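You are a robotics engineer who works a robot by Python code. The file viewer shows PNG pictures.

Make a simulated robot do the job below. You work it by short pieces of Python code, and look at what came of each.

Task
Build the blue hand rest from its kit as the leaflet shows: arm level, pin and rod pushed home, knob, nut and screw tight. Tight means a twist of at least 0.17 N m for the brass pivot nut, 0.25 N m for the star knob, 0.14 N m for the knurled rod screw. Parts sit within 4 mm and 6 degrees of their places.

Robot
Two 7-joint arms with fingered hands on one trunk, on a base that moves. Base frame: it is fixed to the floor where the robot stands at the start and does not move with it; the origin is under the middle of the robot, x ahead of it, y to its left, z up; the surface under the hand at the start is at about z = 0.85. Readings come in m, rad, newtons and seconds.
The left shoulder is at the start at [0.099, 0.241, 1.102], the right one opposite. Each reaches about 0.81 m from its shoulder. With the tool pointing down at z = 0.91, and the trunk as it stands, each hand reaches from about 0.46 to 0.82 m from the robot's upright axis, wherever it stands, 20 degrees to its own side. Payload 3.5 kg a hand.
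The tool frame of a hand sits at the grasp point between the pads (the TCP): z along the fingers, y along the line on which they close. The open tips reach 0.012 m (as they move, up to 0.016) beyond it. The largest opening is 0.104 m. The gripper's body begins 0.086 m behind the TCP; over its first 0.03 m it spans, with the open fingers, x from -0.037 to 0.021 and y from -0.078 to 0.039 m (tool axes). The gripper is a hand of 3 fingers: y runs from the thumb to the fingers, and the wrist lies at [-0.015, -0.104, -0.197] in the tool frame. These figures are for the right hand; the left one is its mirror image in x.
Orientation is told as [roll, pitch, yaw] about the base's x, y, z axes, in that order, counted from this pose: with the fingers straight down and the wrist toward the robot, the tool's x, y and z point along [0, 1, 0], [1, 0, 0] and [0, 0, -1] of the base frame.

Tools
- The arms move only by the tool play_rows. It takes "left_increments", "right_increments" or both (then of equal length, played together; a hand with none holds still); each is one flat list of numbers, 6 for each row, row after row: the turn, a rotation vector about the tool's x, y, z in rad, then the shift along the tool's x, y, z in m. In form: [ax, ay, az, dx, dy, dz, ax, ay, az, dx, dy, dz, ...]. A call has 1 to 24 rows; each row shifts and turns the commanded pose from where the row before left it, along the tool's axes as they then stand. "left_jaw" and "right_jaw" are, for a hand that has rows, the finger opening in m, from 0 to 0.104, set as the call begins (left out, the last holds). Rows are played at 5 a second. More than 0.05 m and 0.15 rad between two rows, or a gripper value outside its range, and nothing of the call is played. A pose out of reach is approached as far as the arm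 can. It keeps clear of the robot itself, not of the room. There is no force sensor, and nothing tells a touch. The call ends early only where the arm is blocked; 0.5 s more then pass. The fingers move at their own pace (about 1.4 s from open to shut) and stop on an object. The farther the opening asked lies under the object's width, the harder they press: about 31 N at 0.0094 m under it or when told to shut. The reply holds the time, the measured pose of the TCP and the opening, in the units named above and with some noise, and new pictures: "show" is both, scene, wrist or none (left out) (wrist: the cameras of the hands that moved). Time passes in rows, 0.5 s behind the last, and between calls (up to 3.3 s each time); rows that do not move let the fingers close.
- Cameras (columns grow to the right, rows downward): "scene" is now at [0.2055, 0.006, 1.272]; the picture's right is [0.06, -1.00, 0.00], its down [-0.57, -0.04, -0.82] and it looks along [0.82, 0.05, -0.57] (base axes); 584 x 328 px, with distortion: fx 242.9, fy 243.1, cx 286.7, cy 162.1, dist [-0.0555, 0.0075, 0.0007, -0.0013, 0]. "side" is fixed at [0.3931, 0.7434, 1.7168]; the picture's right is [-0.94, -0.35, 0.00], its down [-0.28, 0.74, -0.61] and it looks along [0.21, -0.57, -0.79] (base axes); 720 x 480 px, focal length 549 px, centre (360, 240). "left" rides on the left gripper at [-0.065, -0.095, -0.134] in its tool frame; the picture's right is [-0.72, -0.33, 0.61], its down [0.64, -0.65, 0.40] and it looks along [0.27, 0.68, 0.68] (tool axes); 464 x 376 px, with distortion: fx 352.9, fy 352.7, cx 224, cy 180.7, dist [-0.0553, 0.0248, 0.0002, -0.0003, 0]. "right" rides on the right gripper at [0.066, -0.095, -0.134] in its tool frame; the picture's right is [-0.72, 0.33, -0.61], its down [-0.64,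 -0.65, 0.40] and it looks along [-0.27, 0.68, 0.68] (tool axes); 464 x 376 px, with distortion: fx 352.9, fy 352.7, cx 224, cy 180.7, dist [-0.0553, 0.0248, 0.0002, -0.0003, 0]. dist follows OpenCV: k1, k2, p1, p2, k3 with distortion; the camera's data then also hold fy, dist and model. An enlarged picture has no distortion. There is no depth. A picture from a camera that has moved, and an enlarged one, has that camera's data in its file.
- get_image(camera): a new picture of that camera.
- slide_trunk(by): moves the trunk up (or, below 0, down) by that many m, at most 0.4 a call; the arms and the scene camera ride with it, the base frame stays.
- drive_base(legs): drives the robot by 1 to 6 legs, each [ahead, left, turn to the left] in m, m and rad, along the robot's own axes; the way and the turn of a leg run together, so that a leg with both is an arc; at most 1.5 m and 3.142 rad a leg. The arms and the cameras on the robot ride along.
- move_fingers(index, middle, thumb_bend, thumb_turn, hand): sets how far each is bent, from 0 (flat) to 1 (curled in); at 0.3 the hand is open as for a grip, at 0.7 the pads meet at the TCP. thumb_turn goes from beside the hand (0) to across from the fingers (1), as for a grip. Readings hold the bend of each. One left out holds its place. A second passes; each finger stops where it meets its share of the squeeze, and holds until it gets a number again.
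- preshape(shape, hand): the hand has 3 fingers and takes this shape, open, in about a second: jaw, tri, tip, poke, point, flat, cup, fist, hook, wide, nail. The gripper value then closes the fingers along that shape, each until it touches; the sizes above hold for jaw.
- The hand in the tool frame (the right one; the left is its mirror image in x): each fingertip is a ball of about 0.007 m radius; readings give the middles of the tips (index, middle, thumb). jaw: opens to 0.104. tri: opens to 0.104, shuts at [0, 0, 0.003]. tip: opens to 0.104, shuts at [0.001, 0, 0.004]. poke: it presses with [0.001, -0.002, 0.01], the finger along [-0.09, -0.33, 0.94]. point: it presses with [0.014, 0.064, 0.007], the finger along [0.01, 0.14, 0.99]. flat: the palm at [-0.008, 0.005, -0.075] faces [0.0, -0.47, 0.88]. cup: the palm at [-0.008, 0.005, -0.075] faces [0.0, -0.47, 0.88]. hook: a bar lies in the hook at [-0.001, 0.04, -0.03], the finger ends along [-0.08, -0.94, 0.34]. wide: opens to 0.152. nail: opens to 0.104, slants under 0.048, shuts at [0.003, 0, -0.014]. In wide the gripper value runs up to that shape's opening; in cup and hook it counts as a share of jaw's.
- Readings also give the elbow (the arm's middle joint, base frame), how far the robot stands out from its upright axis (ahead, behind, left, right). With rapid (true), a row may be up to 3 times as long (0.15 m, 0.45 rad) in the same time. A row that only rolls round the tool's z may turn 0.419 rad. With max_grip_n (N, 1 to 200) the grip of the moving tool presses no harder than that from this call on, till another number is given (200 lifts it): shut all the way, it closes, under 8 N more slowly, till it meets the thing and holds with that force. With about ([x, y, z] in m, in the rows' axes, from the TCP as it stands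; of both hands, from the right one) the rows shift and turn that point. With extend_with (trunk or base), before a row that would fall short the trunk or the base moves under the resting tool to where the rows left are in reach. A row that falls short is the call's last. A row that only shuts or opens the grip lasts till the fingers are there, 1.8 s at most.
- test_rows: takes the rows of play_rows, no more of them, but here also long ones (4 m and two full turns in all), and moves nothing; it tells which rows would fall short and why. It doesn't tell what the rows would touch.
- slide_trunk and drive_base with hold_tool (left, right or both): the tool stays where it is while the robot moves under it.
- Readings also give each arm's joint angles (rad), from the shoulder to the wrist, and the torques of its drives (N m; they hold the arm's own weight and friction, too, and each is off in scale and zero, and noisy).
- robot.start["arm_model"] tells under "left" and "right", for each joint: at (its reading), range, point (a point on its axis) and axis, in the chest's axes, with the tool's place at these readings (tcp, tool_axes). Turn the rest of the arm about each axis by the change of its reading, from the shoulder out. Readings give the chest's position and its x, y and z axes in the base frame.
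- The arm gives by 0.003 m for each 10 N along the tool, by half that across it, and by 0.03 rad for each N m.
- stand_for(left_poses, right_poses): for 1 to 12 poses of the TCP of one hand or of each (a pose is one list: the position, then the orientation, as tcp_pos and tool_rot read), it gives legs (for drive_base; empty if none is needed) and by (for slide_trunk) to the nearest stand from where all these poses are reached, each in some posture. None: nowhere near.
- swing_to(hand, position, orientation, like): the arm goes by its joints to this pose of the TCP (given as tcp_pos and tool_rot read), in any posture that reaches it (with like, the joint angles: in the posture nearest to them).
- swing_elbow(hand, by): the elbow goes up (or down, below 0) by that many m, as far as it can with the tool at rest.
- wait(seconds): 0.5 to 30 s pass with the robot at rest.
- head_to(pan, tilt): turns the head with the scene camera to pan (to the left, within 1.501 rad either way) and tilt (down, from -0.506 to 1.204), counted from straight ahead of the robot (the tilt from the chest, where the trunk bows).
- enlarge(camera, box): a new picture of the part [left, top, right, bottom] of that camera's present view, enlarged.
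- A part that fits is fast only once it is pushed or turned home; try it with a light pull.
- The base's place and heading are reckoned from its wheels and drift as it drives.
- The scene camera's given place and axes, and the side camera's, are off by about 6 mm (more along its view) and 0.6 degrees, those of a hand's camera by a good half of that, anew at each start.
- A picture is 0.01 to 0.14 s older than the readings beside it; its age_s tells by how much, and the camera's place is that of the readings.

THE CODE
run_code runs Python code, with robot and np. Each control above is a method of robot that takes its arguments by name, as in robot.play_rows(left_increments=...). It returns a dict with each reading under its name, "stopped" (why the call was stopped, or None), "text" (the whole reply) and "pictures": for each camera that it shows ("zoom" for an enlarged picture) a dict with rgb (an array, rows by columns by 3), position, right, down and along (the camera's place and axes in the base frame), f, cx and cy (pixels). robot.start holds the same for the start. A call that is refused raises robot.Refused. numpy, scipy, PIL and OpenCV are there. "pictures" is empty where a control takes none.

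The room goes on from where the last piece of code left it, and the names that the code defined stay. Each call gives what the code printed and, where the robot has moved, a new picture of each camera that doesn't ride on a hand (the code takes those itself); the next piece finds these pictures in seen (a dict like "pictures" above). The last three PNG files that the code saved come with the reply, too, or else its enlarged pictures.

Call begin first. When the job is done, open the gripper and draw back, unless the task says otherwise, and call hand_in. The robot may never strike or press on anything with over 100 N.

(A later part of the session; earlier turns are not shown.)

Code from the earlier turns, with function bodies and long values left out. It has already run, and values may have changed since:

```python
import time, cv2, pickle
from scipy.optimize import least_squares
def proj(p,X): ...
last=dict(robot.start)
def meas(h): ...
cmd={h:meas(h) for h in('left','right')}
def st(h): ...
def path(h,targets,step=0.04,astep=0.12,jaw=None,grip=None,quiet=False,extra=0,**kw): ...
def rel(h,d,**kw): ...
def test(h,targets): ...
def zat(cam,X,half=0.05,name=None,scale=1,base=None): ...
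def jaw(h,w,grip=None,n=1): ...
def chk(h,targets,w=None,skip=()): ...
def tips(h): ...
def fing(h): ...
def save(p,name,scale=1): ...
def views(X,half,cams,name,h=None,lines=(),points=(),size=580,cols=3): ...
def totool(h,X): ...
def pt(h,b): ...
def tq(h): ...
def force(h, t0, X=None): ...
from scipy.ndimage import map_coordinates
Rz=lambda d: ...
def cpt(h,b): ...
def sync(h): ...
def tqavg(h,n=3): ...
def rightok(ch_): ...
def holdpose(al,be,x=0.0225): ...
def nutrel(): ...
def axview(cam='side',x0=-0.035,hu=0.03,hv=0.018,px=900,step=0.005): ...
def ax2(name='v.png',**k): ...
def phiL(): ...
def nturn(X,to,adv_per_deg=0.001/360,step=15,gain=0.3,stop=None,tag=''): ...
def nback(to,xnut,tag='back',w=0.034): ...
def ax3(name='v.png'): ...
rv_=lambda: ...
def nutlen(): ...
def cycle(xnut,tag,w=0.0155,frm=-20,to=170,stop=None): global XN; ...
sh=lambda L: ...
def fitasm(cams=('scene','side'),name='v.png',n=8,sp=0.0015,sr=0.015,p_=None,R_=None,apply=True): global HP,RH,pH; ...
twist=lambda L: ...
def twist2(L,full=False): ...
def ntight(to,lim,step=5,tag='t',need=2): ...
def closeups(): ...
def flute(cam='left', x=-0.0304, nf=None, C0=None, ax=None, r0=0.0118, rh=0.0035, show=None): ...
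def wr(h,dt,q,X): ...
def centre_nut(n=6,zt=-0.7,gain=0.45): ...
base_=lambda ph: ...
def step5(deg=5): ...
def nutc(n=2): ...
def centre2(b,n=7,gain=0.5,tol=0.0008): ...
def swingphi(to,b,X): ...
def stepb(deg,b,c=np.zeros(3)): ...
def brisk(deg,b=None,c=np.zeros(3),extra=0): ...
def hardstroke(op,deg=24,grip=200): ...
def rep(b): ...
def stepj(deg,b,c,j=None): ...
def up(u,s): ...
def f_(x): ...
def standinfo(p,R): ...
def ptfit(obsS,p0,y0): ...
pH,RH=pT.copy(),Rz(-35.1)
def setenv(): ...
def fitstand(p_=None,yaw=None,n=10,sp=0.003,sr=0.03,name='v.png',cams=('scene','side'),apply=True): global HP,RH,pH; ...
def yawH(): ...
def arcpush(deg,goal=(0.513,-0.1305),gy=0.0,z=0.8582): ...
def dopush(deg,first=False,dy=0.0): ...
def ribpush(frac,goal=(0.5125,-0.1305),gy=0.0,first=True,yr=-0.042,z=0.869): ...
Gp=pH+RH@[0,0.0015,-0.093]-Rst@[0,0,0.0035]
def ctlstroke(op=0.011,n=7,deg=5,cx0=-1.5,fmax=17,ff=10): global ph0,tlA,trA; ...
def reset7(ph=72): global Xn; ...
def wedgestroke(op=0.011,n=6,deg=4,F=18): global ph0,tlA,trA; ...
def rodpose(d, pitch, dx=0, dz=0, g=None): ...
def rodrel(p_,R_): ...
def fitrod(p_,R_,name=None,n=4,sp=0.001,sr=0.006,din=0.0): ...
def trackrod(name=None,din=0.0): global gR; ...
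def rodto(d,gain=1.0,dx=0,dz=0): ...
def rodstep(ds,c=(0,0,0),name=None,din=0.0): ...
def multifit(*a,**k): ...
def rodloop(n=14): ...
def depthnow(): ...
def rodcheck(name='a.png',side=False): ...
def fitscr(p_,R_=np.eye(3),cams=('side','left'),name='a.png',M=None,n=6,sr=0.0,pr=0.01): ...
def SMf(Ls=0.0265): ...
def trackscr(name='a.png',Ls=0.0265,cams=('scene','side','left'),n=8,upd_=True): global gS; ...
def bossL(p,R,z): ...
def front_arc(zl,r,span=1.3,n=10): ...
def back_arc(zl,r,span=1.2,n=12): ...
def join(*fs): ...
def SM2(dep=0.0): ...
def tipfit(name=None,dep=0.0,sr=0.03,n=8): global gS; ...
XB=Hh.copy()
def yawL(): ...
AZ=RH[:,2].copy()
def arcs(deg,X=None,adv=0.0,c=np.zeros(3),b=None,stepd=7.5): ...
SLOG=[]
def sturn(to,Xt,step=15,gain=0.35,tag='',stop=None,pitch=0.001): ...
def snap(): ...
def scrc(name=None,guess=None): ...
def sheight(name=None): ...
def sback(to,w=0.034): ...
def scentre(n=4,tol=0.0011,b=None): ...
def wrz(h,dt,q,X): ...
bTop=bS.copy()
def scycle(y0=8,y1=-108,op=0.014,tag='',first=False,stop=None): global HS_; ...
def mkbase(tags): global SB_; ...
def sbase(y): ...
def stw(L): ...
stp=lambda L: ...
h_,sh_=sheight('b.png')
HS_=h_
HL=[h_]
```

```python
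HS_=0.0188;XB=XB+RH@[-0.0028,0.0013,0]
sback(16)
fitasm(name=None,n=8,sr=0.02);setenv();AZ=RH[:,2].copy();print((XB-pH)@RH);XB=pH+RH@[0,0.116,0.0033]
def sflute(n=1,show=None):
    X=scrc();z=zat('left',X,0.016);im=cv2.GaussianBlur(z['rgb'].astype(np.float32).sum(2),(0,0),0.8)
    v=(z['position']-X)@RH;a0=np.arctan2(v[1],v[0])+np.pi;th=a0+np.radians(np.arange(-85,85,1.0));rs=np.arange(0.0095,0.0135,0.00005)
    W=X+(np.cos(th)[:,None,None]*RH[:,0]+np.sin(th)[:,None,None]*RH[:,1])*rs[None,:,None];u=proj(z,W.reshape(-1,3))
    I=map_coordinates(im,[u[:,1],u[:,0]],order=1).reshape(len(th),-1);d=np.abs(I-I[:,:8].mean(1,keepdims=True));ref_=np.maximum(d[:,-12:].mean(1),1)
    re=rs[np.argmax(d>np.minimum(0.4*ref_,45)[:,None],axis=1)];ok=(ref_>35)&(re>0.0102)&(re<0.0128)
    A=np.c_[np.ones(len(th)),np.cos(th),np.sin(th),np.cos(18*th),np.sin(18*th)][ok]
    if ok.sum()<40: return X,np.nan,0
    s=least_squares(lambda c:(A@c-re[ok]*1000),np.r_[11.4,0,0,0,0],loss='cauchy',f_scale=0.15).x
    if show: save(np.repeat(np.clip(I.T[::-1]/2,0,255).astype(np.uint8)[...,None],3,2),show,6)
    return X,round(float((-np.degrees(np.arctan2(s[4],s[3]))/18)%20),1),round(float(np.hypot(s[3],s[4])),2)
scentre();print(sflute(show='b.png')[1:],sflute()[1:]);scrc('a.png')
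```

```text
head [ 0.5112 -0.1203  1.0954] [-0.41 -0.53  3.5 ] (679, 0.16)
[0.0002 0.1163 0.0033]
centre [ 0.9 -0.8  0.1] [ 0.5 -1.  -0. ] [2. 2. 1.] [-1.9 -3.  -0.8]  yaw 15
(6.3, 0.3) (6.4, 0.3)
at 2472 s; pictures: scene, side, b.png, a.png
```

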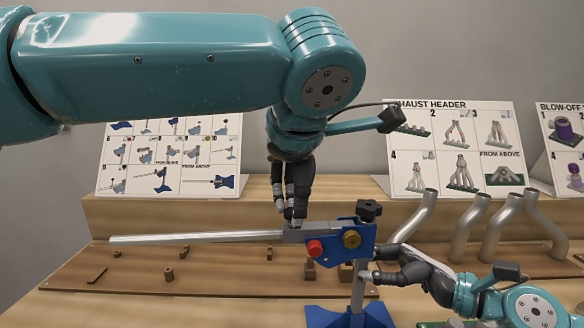

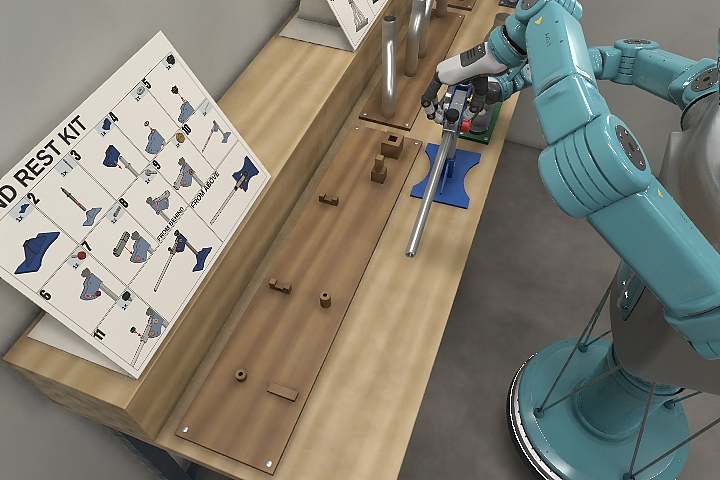

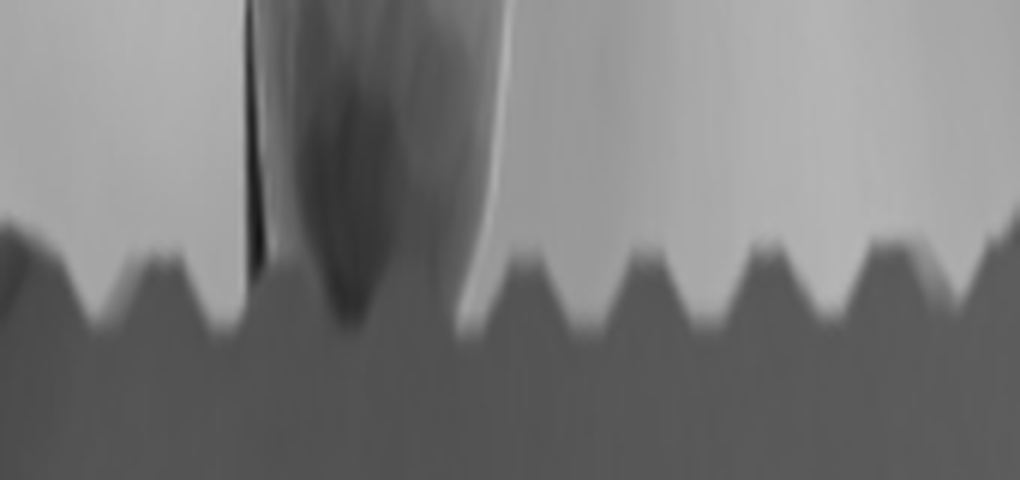

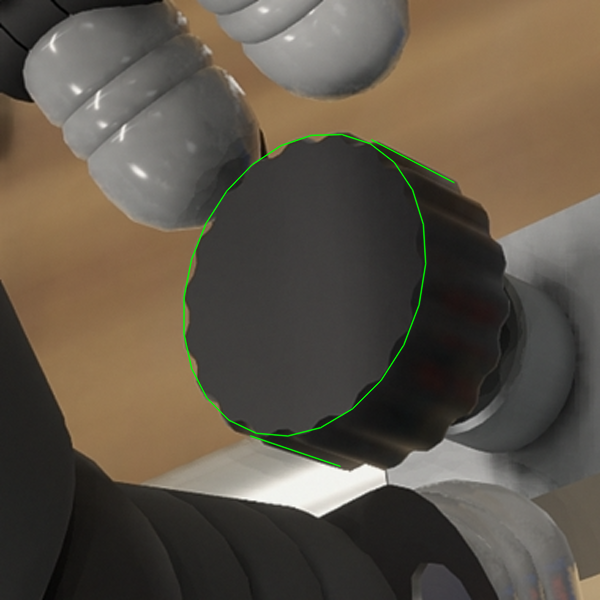

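```python
def sstroke(op=0.0085,n=9,deg=5,F=6.0):
    path('left',arcs(-1.5),quiet=True,extra=1);y0=yawL();t0_=tqavg('left',3)-sbase(y0);tr0_=tqavg('right',1);Xs=XB+AZ*0.014
    def rp(fl=True):
        w=wrz('left',tq('left')-sbase(yawL())-t0_,last['left_joint angles'],Xs);f=np.array(last['left_fingertips'])*1000
        wr_=wrz('right',tq('right')-tr0_,last['right_joint angles'],Gp);X,ang,amp=sflute();c_=totool('left',X)*1000;cx=0.45*(f[1,1]-f[0,1])+0.9
        print('%.0f'%yawL(),'twist %.2f'%w[3],'F',w[:3].round(1),'R',wr_[:3].round(1),'tips',f[:,:2].ravel().round(1),'cx %.1f'%cx,'c',c_.round(1),'dev',((pt('left',bTop)-cpt('left',bTop))@RH*1000).round(1),'screw',ang,amp)
        return w,f,cx,c_
    jaw('left',0.013,grip=200);w,f,cx,c_=rp()
    for i in range(n):
        if abs(f[2,0])>4.8 or f[2,1]>-10.5 or cx>4 or cx<-4.5 or abs(w[0])>5 or abs(w[1])>11 or abs(w[2])>7: print('stop');break
        Ft=np.clip(F-1.5*cx,1.0,F+2.5);tx=RH.T@meas('left')[1][:,0]
        dy=np.clip(-(Ft+w[1])/2000,-0.002,0.0015)
        c=RH@np.array([np.clip(-0.0003*w[0],-0.0008,0.0008),dy,np.clip(-0.0002*(w[2]+1.0),-0.0005,0.0005)])
        path('left',arcs(-deg,c=c),astep=0.149,quiet=True,jaw=op if i==1 else None);w,f,cx,c_=rp()
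    path('left',[(meas('left')[0]+(cmd['left'][0]-meas('left')[0])*0.3,cmd['left'][1])],step=0.004,quiet=True);w,f,cx,c_=rp()
    if f[2,1]<-9.5 and abs(f[2,0])<6.5:
        t2_=tqavg('left',2);jaw('left',0.032,grip=200);t3_=tqavg('left',2);print('load-unload',wrz('left',t2_-t3_,last['left_joint angles'],Xs).round(2))
        sync('left');X,ang,amp=sflute();print('released; screw',ang,amp,(totool('left',X)*1000).round(1));return True
    print('NOT OPENED');return False
bS=np.array([-0.0008,0.0008,-0.003]);bTop=bS.copy()
scentre(n=5,tol=0.0013)
sstroke()
fing('right')
Z=views(XB+AZ*0.012,0.03,['scene','side','left'],'a.png',h='left')
```

```text
centre [2.7 3.  0.9] [ 0.1 -0.9 -0.8]  yaw 15
13 twist 0.09 F [0.7 0.7 0.5] R [-0.1  0.   0.1] tips [ -9.   16.    8.5  12.    0.2 -15.2] cx -0.9 c [-1.5  3.1 -4.1] dev [ 1.2  0.  -1.1] screw 7.2 0.31
9 twist 0.09 F [-0.7 -2.6 -0.4] R [-1.8  0.7  0.5] tips [ -9.   16.   10.3  11.9   0.2 -15.2] cx -0.9 c [-2.2  2.  -2.6] dev [0.5 0.9 0.7] screw 7.4 0.28
4 twist 0.17 F [-1.1 -4.4 -1.2] R [-1.1  3.3  0.1] tips [-11.   15.5   9.   10.7  -0.6 -14.1] cx -1.3 c [-0.9  2.6 -2. ] dev [1.3 2.2 1.4] screw 7.8 0.28
-1 twist 0.14 F [-1.2 -5.7 -2.5] R [0.3 4.3 0.4] tips [ -8.2  14.1   9.   10.7  -2.9 -15.2] cx -0.6 c [-1.8  2.3 -2.1] dev [1.7 2.7 1.3] screw 8.0 0.3
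-6 twist 0.20 F [-1.1 -6.9 -2.4] R [0.9 3.9 0.4] tips [-10.1  15.5   9.   10.7  -2.9 -15.2] cx -1.3 c [-1.5  3.6 -1.6] dev [1.6 2.8 1.5] screw 8.8 0.3
-11 twist 0.23 F [-1.2 -7.1 -2.5] R [0.6 4.  0.6] tips [ -7.7  14.8   9.7   9.3  -3.1 -15.7] cx -1.6 c [-2.3 -2.3 -0.3] dev [1.5 2.5 2.5] screw nan 0
-16 twist 0.26 F [-0.5 -8.5 -2.4] R [-0.1  4.6  0.6] tips [ -7.7  14.8   9.7   9.3  -2.1 -15.6] cx -1.6 c [-0.9  0.5 -0. ] dev [1.4 2.8 2.5] screw 11.2 0.28
-21 twist 0.23 F [-1.3 -7.2 -1.4] R [1.2 3.8 0.4] tips [ -7.7  14.8  10.   10.4  -2.3 -14.2] cx -1.1 c [-0.7 -1.1 -0.3] dev [1.9 3.7 1.9] screw 17.4 0.31
-25 twist 0.35 F [-2.4 -6.8 -0. ] R [0.2 4.6 0.2] tips [ -7.7  14.8   9.7   8.8  -2.3 -14.2] cx -1.8 c [-1.9  0.5 -0.9] dev [1.7 4.5 1.3] screw nan 0
-31 twist 0.09 F [-6.2 -1.9  0.9] R [ 1.4  0.3 -0.2] tips [-7.6  4.8  9.7  8.7 11.  -0.6] cx 2.7 c [-0.8 -6.9 -2.5] dev [ 2.1  1.1 -0.2] screw 14.0 0.18
-31 twist 0.03 F [-7.  -3.9 -3.7] R [1.4 1.6 0.3] tips [ -9.2  10.6   9.   11.2   4.2 -10.4] cx 1.2 c [-5.1 -7.1 -0.2] dev [2.9 3.  2.2] screw 11.8 0.46
load-unload [-3.27 -6.09 -3.64 -0.02]
released; screw 0.8 0.52 [ 0.  -3.5 -2. ]
right w 0.0114 tips [  6.1  11.1   3.7 -11.4  12.4   3.2  -0.1 -15.9   2.6] bend [0.67, 0.66, 0.66, 1.0]
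at 2487 s; pictures: scene, side, a.png
```

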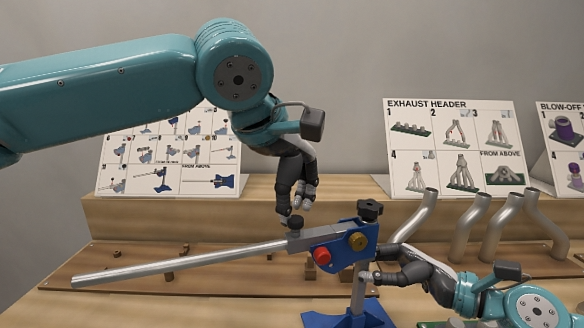

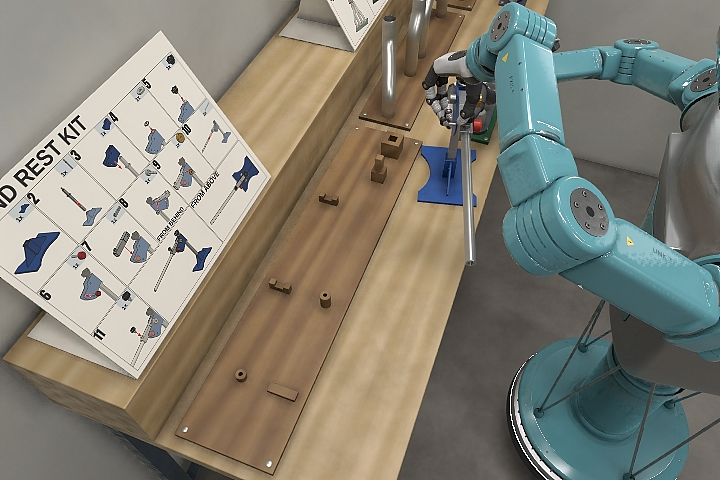

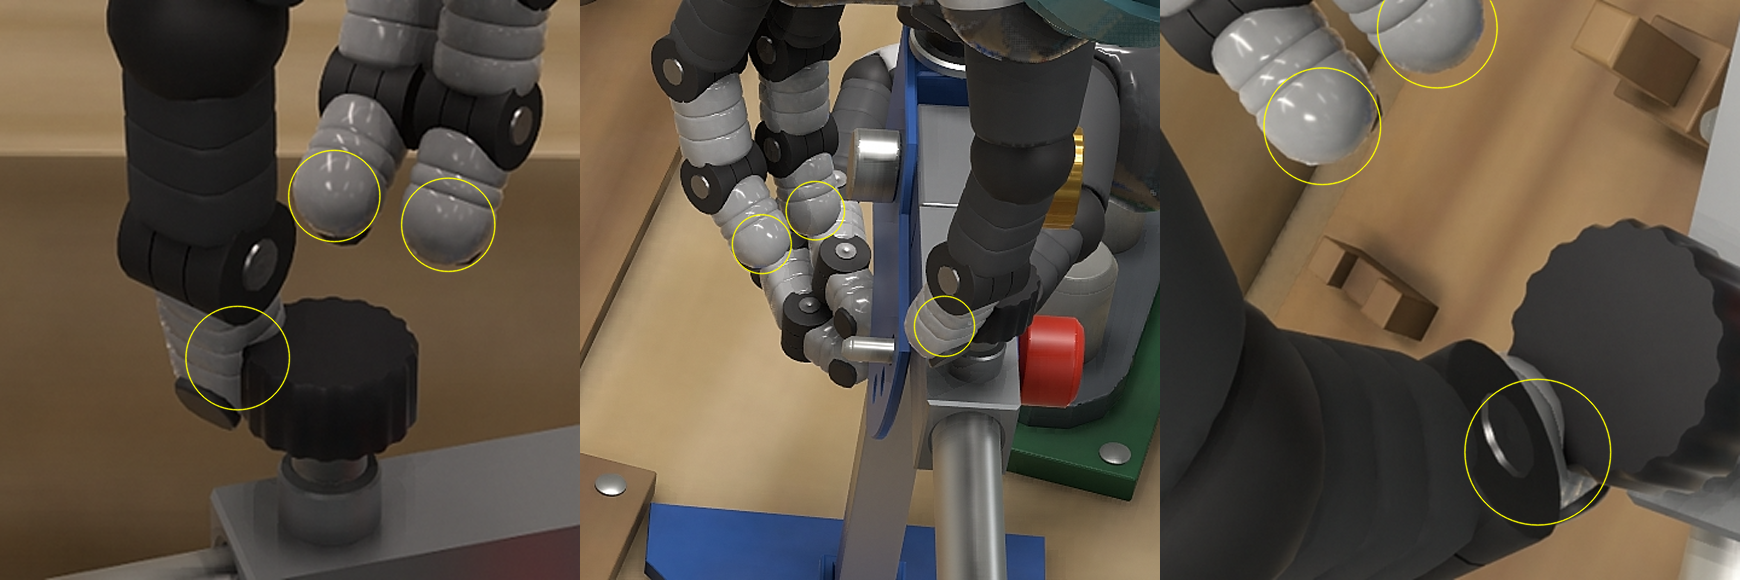

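```python
fitstand(pH,19,n=16,sp=0.002,sr=0.05)
XB=pH+RH@[0,0.116,0.0033];print('screw',XB,'tips',tips('left'),((tips('left')-XB)*1000).round(1));fing('left');fing('right');print(((tips('right')-pH)@RH*1000).round(1))
```

```text
scores [841, 840, 836, 753, 750] (950, 0.23)
head [ 0.5082 -0.1206  1.0959] yaw 15.3 tilt [-0.7  0.1] base centre [ 0.5113 -0.1212  0.8505] {'BL': [0.5486, -0.0228, 0.8507], 'FL': [0.4291, -0.0556, 0.8493], 'FR': [0.4739, -0.2195, 0.8502], 'BR': [0.5935, -0.1868, 0.8517]}
screw [ 0.4775 -0.0087  1.0986] tips [[ 0.5239 -0.0282  1.11  ]
 [ 0.5325 -0.0113  1.1103]
 [ 0.4845  0.003   1.111 ]] [[ 46.4 -19.5  11.4]
 [ 55.   -2.6  11.7]
 [  7.   11.7  12.4]]
left w 0.0307 tips [ -8.8  23.2   4.6  10.1  22.8   4.3   0.2 -26.3   3.6] bend [0.57, 0.58, 0.59, 1.0]
right w 0.0114 tips [  6.1  11.1   3.7 -11.4  12.4   3.2  -0.1 -15.9   2.6] bend [0.67, 0.66, 0.66, 1.0]
[[  12.9   -1.9  -87.7]
 [  13.5   -4.2 -105.1]
 [ -13.9    2.5  -93.4]]
at 2487 s; pictures: v.png
```

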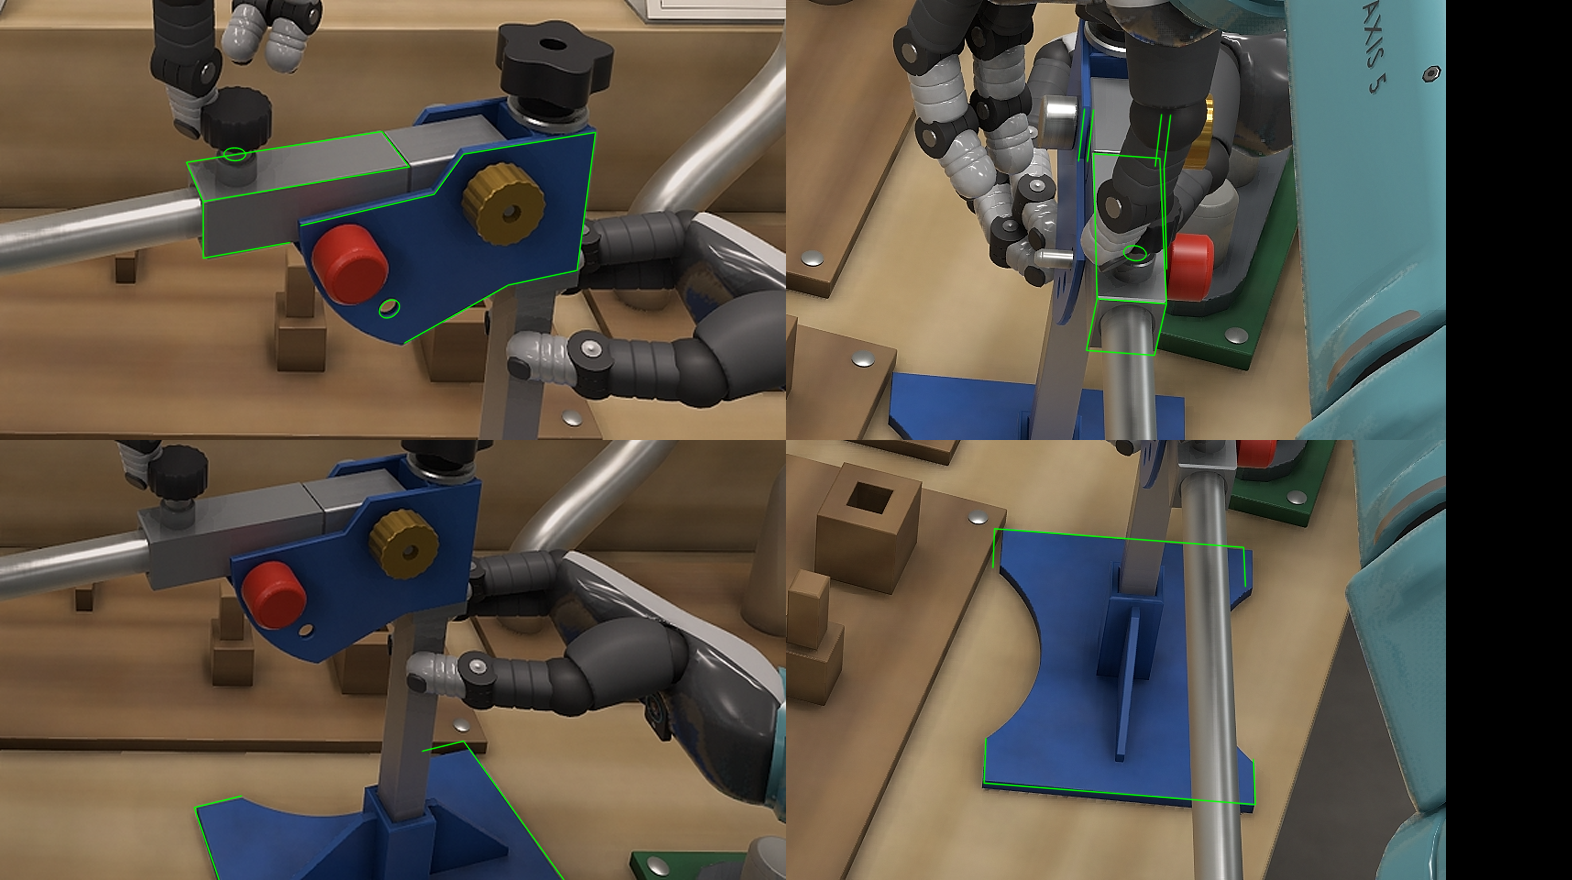

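```python
import inspect
print(meas('left'),cmd['left'][0]); print(tips('left')); print(XB)
Z=views(XB+np.array([0,0,0.012]),0.035,['scene','side','left'],'v.png',h='left')
```

```text
(array([ 0.5076, -0.0095,  1.1146]), array([[ 0.4697,  0.8828, -0.0009],
       [ 0.8828, -0.4697, -0.0018],
       [-0.002 ,  0.    , -1.    ]])) [ 0.5076 -0.0095  1.1146]
[[ 0.5239 -0.0282  1.11  ]
 [ 0.5325 -0.0113  1.1103]
 [ 0.4845  0.003   1.111 ]]
[ 0.4775 -0.0087  1.0986]
at 2487 s; pictures: v.png
```

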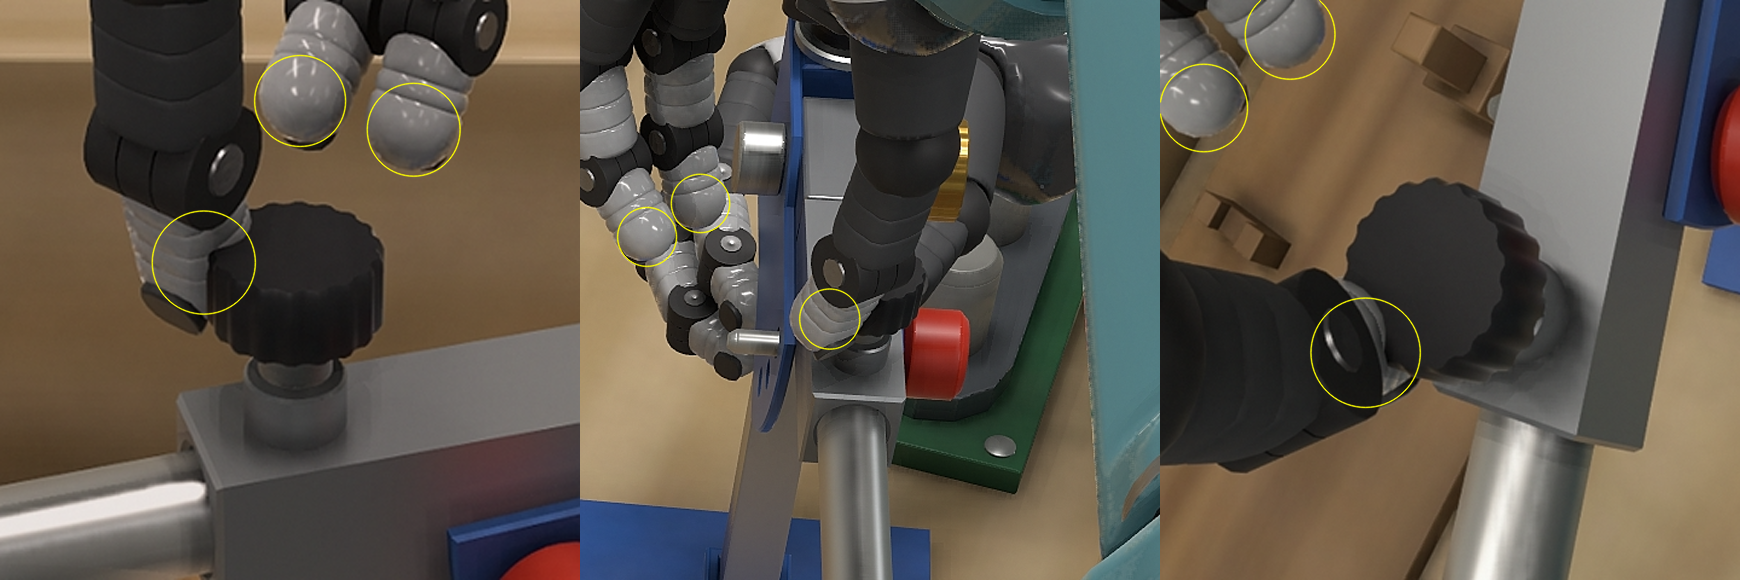

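```python
sync('left');t0=tqavg('left',2)
for i in range(3):
    rel('left',[0.001,0.0018,0.0005],quiet=True,extra=2);print(tips('left')[2].round(4),force('left',t0).round(1))
Z=views(XB+np.array([0,0,0.012]),0.035,['scene','side','left'],'v.png',h='left')
```

```text
[0.4902 0.0047 1.1122] [-0.9 -0.2  0.6]
[0.49   0.0065 1.1129] [-0.5 -1.   0.8]
[0.4896 0.0088 1.1136] [-0.6 -1.   0.5]
at 2491 s; pictures: scene, side, v.png
```

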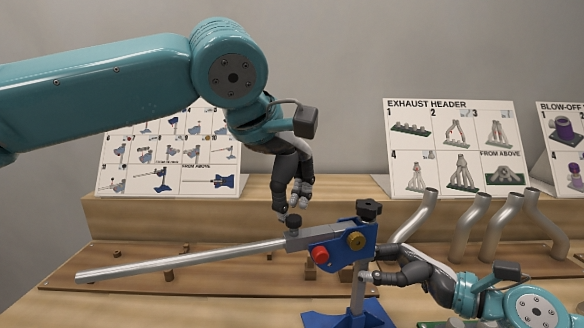

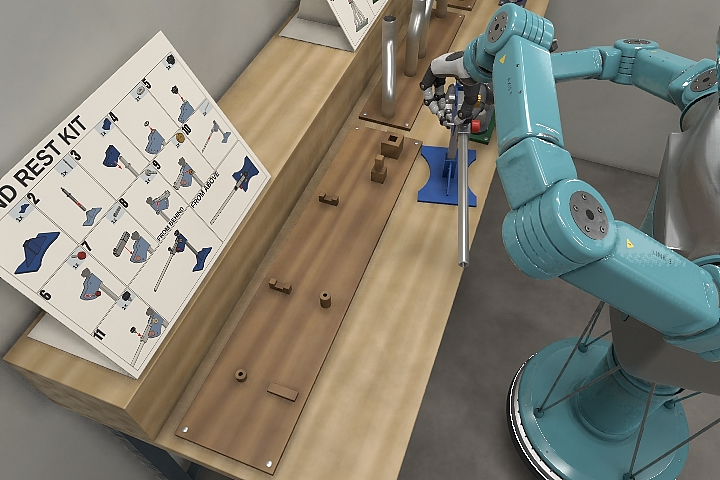

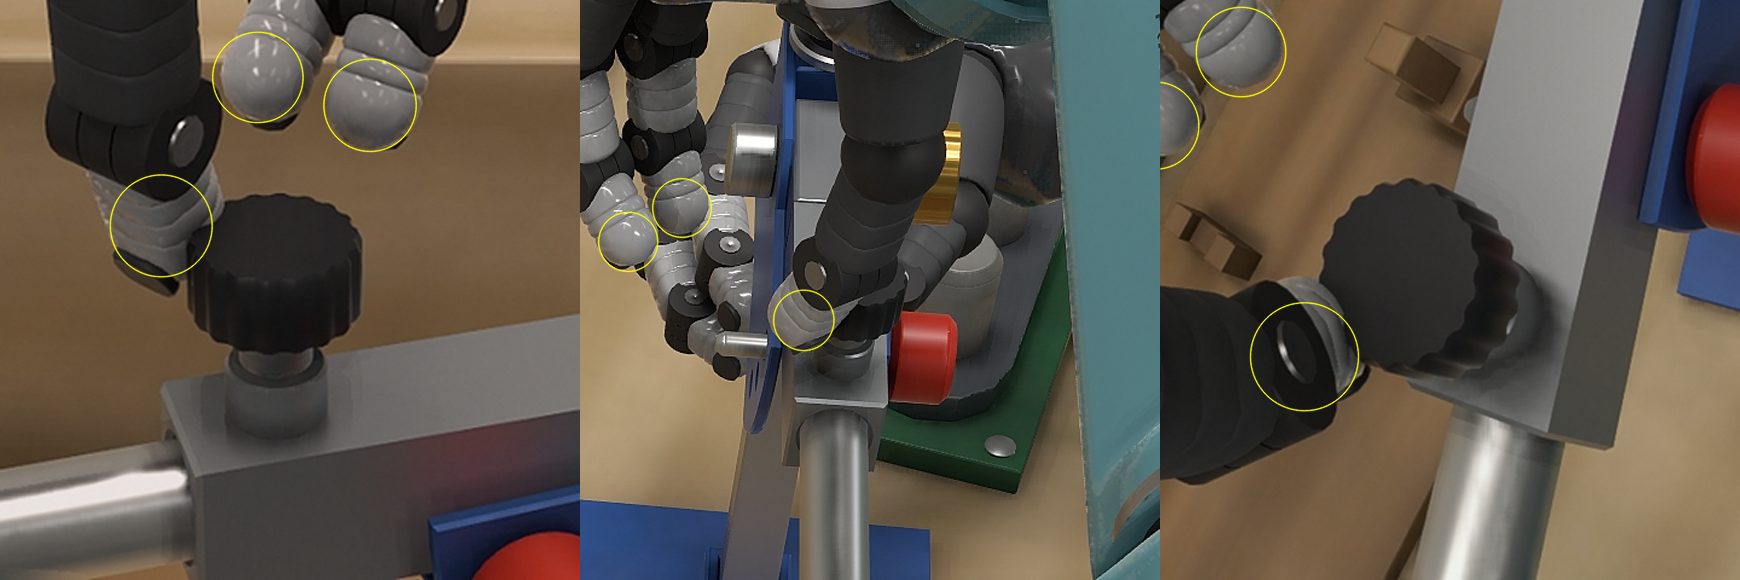

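```python
for i in range(3):
    rel('left',[0.001,0.0015,0.002],quiet=True,extra=2);print(tips('left')[2].round(4),force('left',t0).round(1))
for i in range(4):
    rel('left',[0.0,0.0,0.005],quiet=True,extra=2);print(tips('left')[2].round(4),force('left',t0).round(1))
Z=views(XB+np.array([0,0,0.012]),0.035,['scene','side','left'],'v.png',h='left')
```

```text
[0.4913 0.0096 1.1142] [-0.6 -1.   0.5]
[0.4925 0.0122 1.1163] [-1.  -0.9  0.8]
[0.4912 0.0122 1.1189] [-0.1 -1.3  0.4]
[0.4933 0.0115 1.124 ] [-0.2 -1.2  0.4]
[0.492  0.0124 1.1299] [-1.2 -0.5  1.2]
[0.4931 0.0123 1.1347] [-1.  -1.   0.8]
[0.4916 0.0111 1.1399] [-0.8 -1.   0.9]
at 2497 s; pictures: scene, side, v.png
```

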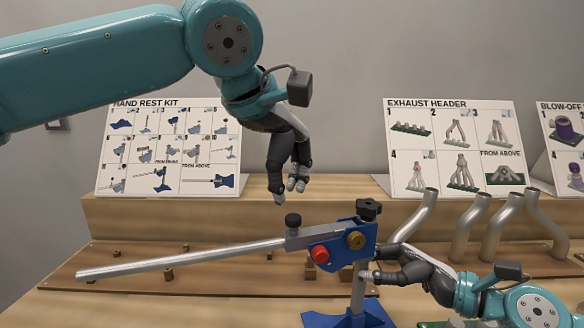

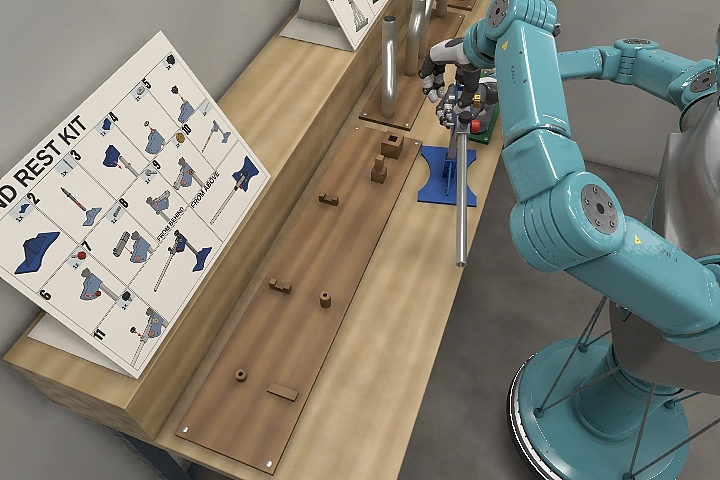

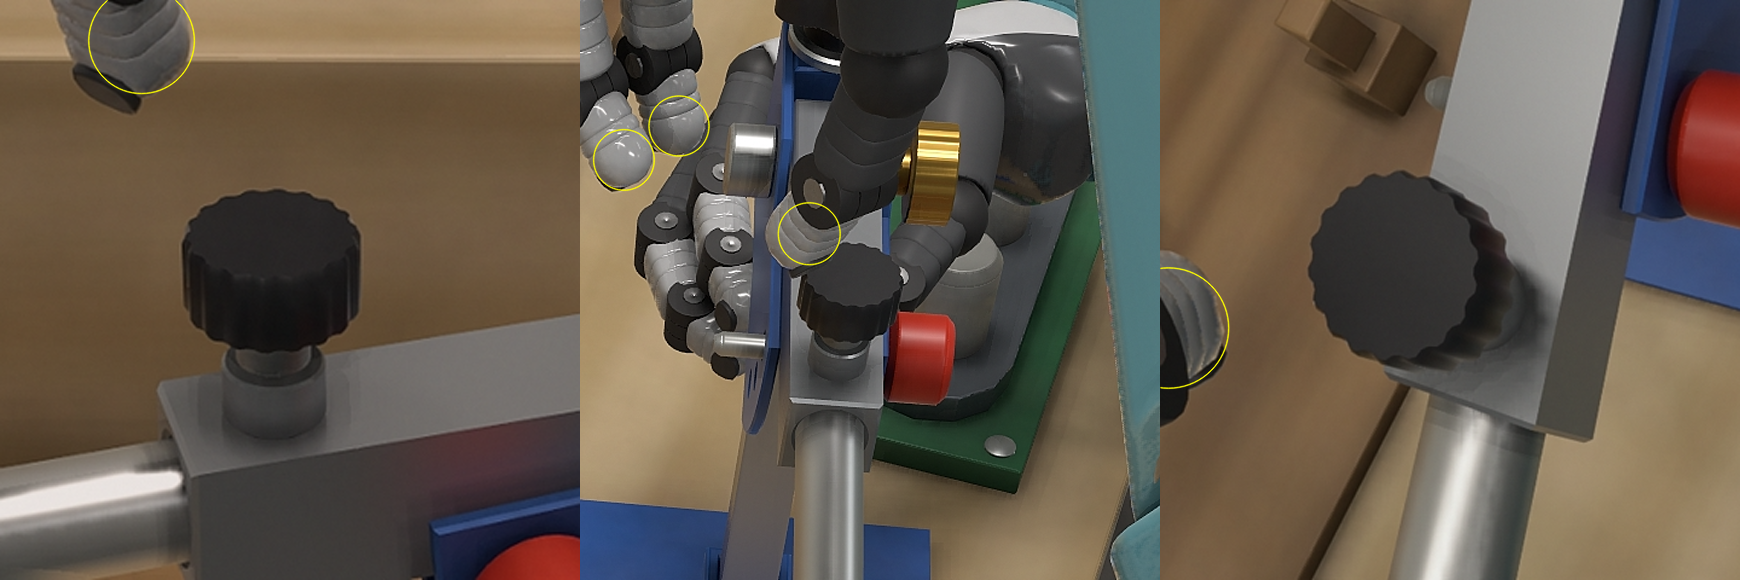

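```python
print(AZ,HS_,XB, (XB-pH)@RH)
xbh=(XB-pH)@RH
fitstand(pH,14.0,n=10,sp=0.002,sr=0.02,name='a.png')
fitasm(name='b.png')
XB=pH+RH@xbh
print('XB',XB)
for i in range(3): print(sflute(show='c.png' if i==0 else None))
print(sheight())
```

```text
[-0.0095  0.0069  0.9999] 0.0188 [ 0.4775 -0.0087  1.0986] [0.     0.116  0.0033]
scores [887, 887, 886, 886, 885] (954, 0.2)
head [ 0.5093 -0.1186  1.0957] yaw 13.7 tilt [-0.   0.6] base centre [ 0.5094 -0.1211  0.8502] {'BL': [0.5495, -0.0238, 0.8492], 'FL': [0.429, -0.0531, 0.8495], 'FR': [0.4692, -0.2183, 0.8512], 'BR': [0.5897, -0.189, 0.8509]}
head [ 0.5094 -0.1187  1.096 ] [-0.9   0.03 13.7 ] (626, 0.2)
XB [ 0.4819 -0.006   1.0975]
(array([ 0.4831, -0.0073,  1.1163]), 19.4, 0.31)
(array([ 0.4831, -0.0073,  1.1163]), 19.5, 0.31)
(array([ 0.4831, -0.0073,  1.1163]), 19.3, 0.31)
(np.float64(0.018938259352180527), array([ 0.9, -0.9, -0. ]))
at 2497 s; pictures: a.png, b.png, c.png
```

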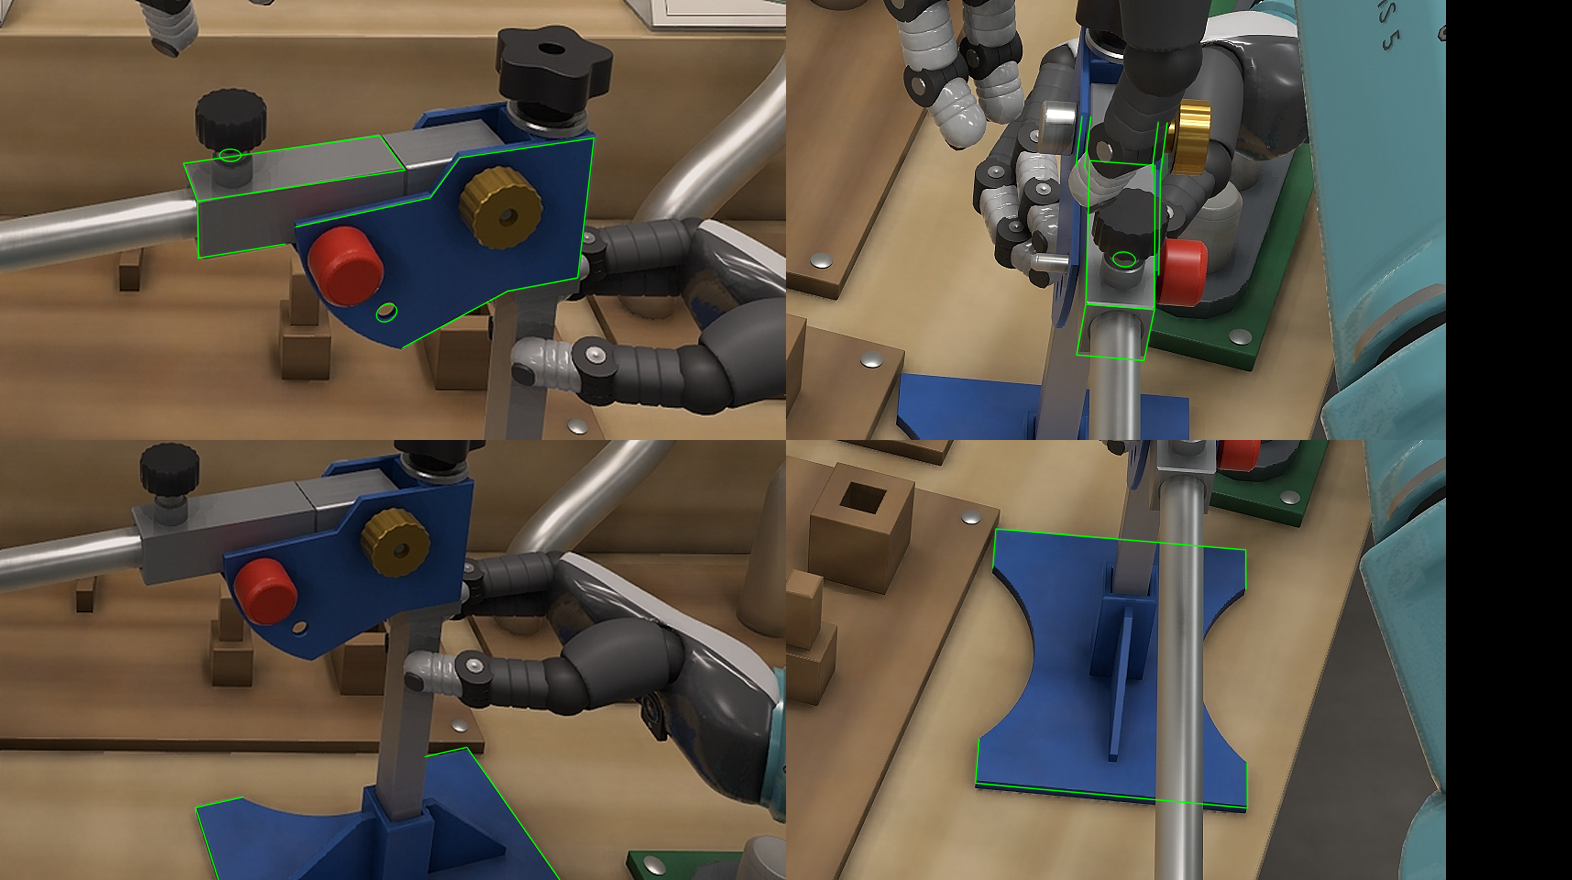

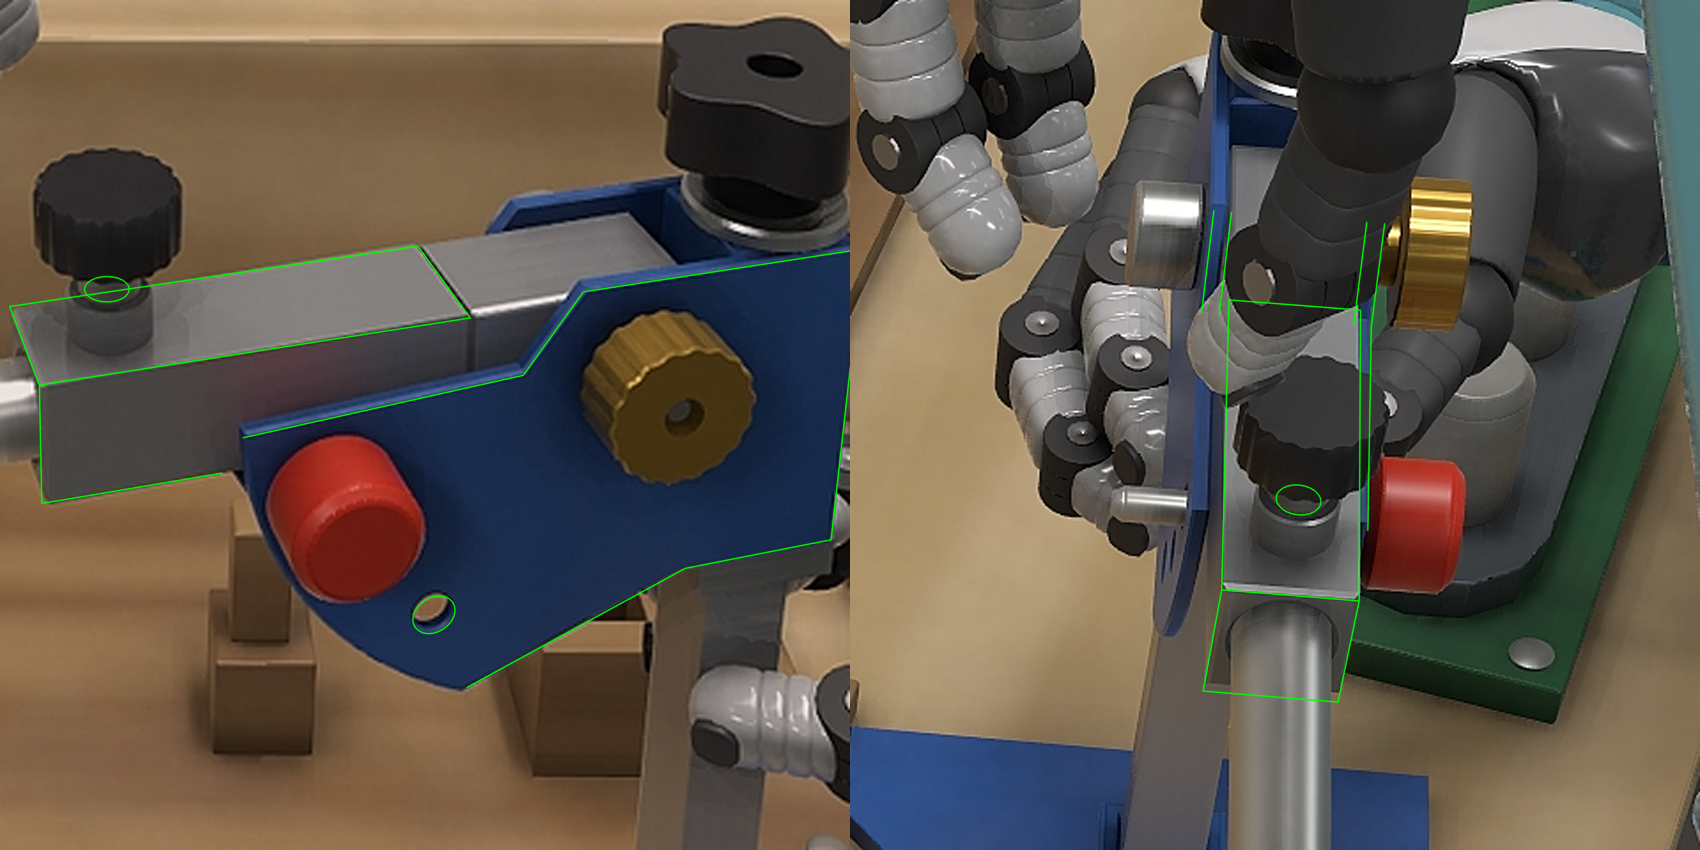

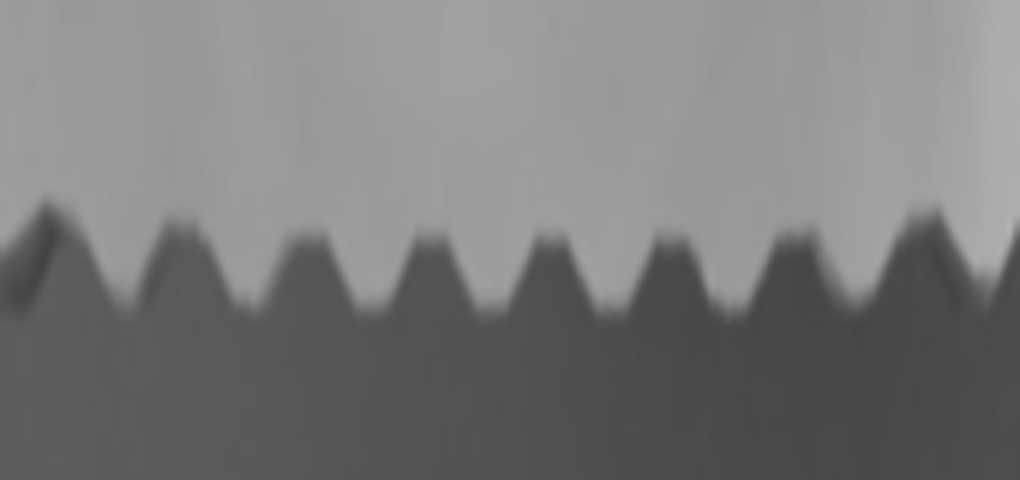

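```python
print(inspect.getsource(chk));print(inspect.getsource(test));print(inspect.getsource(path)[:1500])
rel('left',[0,0,0.02])
st('right');fing('right');print(tips('right'))
pR,RR=cmd['right']
Cp=pH+RH@[0,0,-0.093]
print(Cp)
tg=[]
for a in (-4,-8,-12,-16):
    Q=Rz(a);tg.append((Cp+Q@(pR-Cp)+np.array([0.003,-0.01,0])*(a/-16),Q@RR))
print(test('right',tg))
Z=views(Cp,0.05,['scene','side','right'],'v.png',h='right')
```

```text
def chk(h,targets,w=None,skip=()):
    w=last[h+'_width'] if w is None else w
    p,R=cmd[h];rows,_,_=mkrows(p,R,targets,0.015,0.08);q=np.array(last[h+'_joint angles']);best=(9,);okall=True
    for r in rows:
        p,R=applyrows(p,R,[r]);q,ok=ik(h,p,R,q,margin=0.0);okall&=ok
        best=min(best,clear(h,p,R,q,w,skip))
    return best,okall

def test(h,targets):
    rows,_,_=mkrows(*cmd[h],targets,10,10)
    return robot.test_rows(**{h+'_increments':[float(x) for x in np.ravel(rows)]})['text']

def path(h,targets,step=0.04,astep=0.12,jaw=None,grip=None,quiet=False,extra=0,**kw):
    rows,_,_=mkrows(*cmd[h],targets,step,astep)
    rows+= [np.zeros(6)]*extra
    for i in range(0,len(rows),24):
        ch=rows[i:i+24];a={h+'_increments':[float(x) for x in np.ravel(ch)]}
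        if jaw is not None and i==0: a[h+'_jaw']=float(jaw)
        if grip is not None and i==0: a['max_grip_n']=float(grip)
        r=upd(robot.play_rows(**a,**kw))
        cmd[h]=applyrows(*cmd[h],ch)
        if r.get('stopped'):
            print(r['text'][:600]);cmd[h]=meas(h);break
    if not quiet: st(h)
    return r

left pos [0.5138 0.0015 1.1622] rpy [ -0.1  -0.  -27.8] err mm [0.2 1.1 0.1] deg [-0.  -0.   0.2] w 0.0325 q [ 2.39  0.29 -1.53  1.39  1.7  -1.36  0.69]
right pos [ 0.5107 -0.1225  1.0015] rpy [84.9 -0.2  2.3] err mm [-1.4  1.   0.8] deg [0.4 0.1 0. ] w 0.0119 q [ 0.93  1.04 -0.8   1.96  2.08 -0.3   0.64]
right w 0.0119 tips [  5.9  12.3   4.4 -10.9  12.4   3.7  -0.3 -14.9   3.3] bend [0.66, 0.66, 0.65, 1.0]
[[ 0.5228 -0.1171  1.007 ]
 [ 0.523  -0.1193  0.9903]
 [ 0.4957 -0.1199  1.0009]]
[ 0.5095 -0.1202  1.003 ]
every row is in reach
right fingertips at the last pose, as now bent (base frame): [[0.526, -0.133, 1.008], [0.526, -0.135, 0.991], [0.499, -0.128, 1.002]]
at 2498 s; pictures: scene, side, v.png
```

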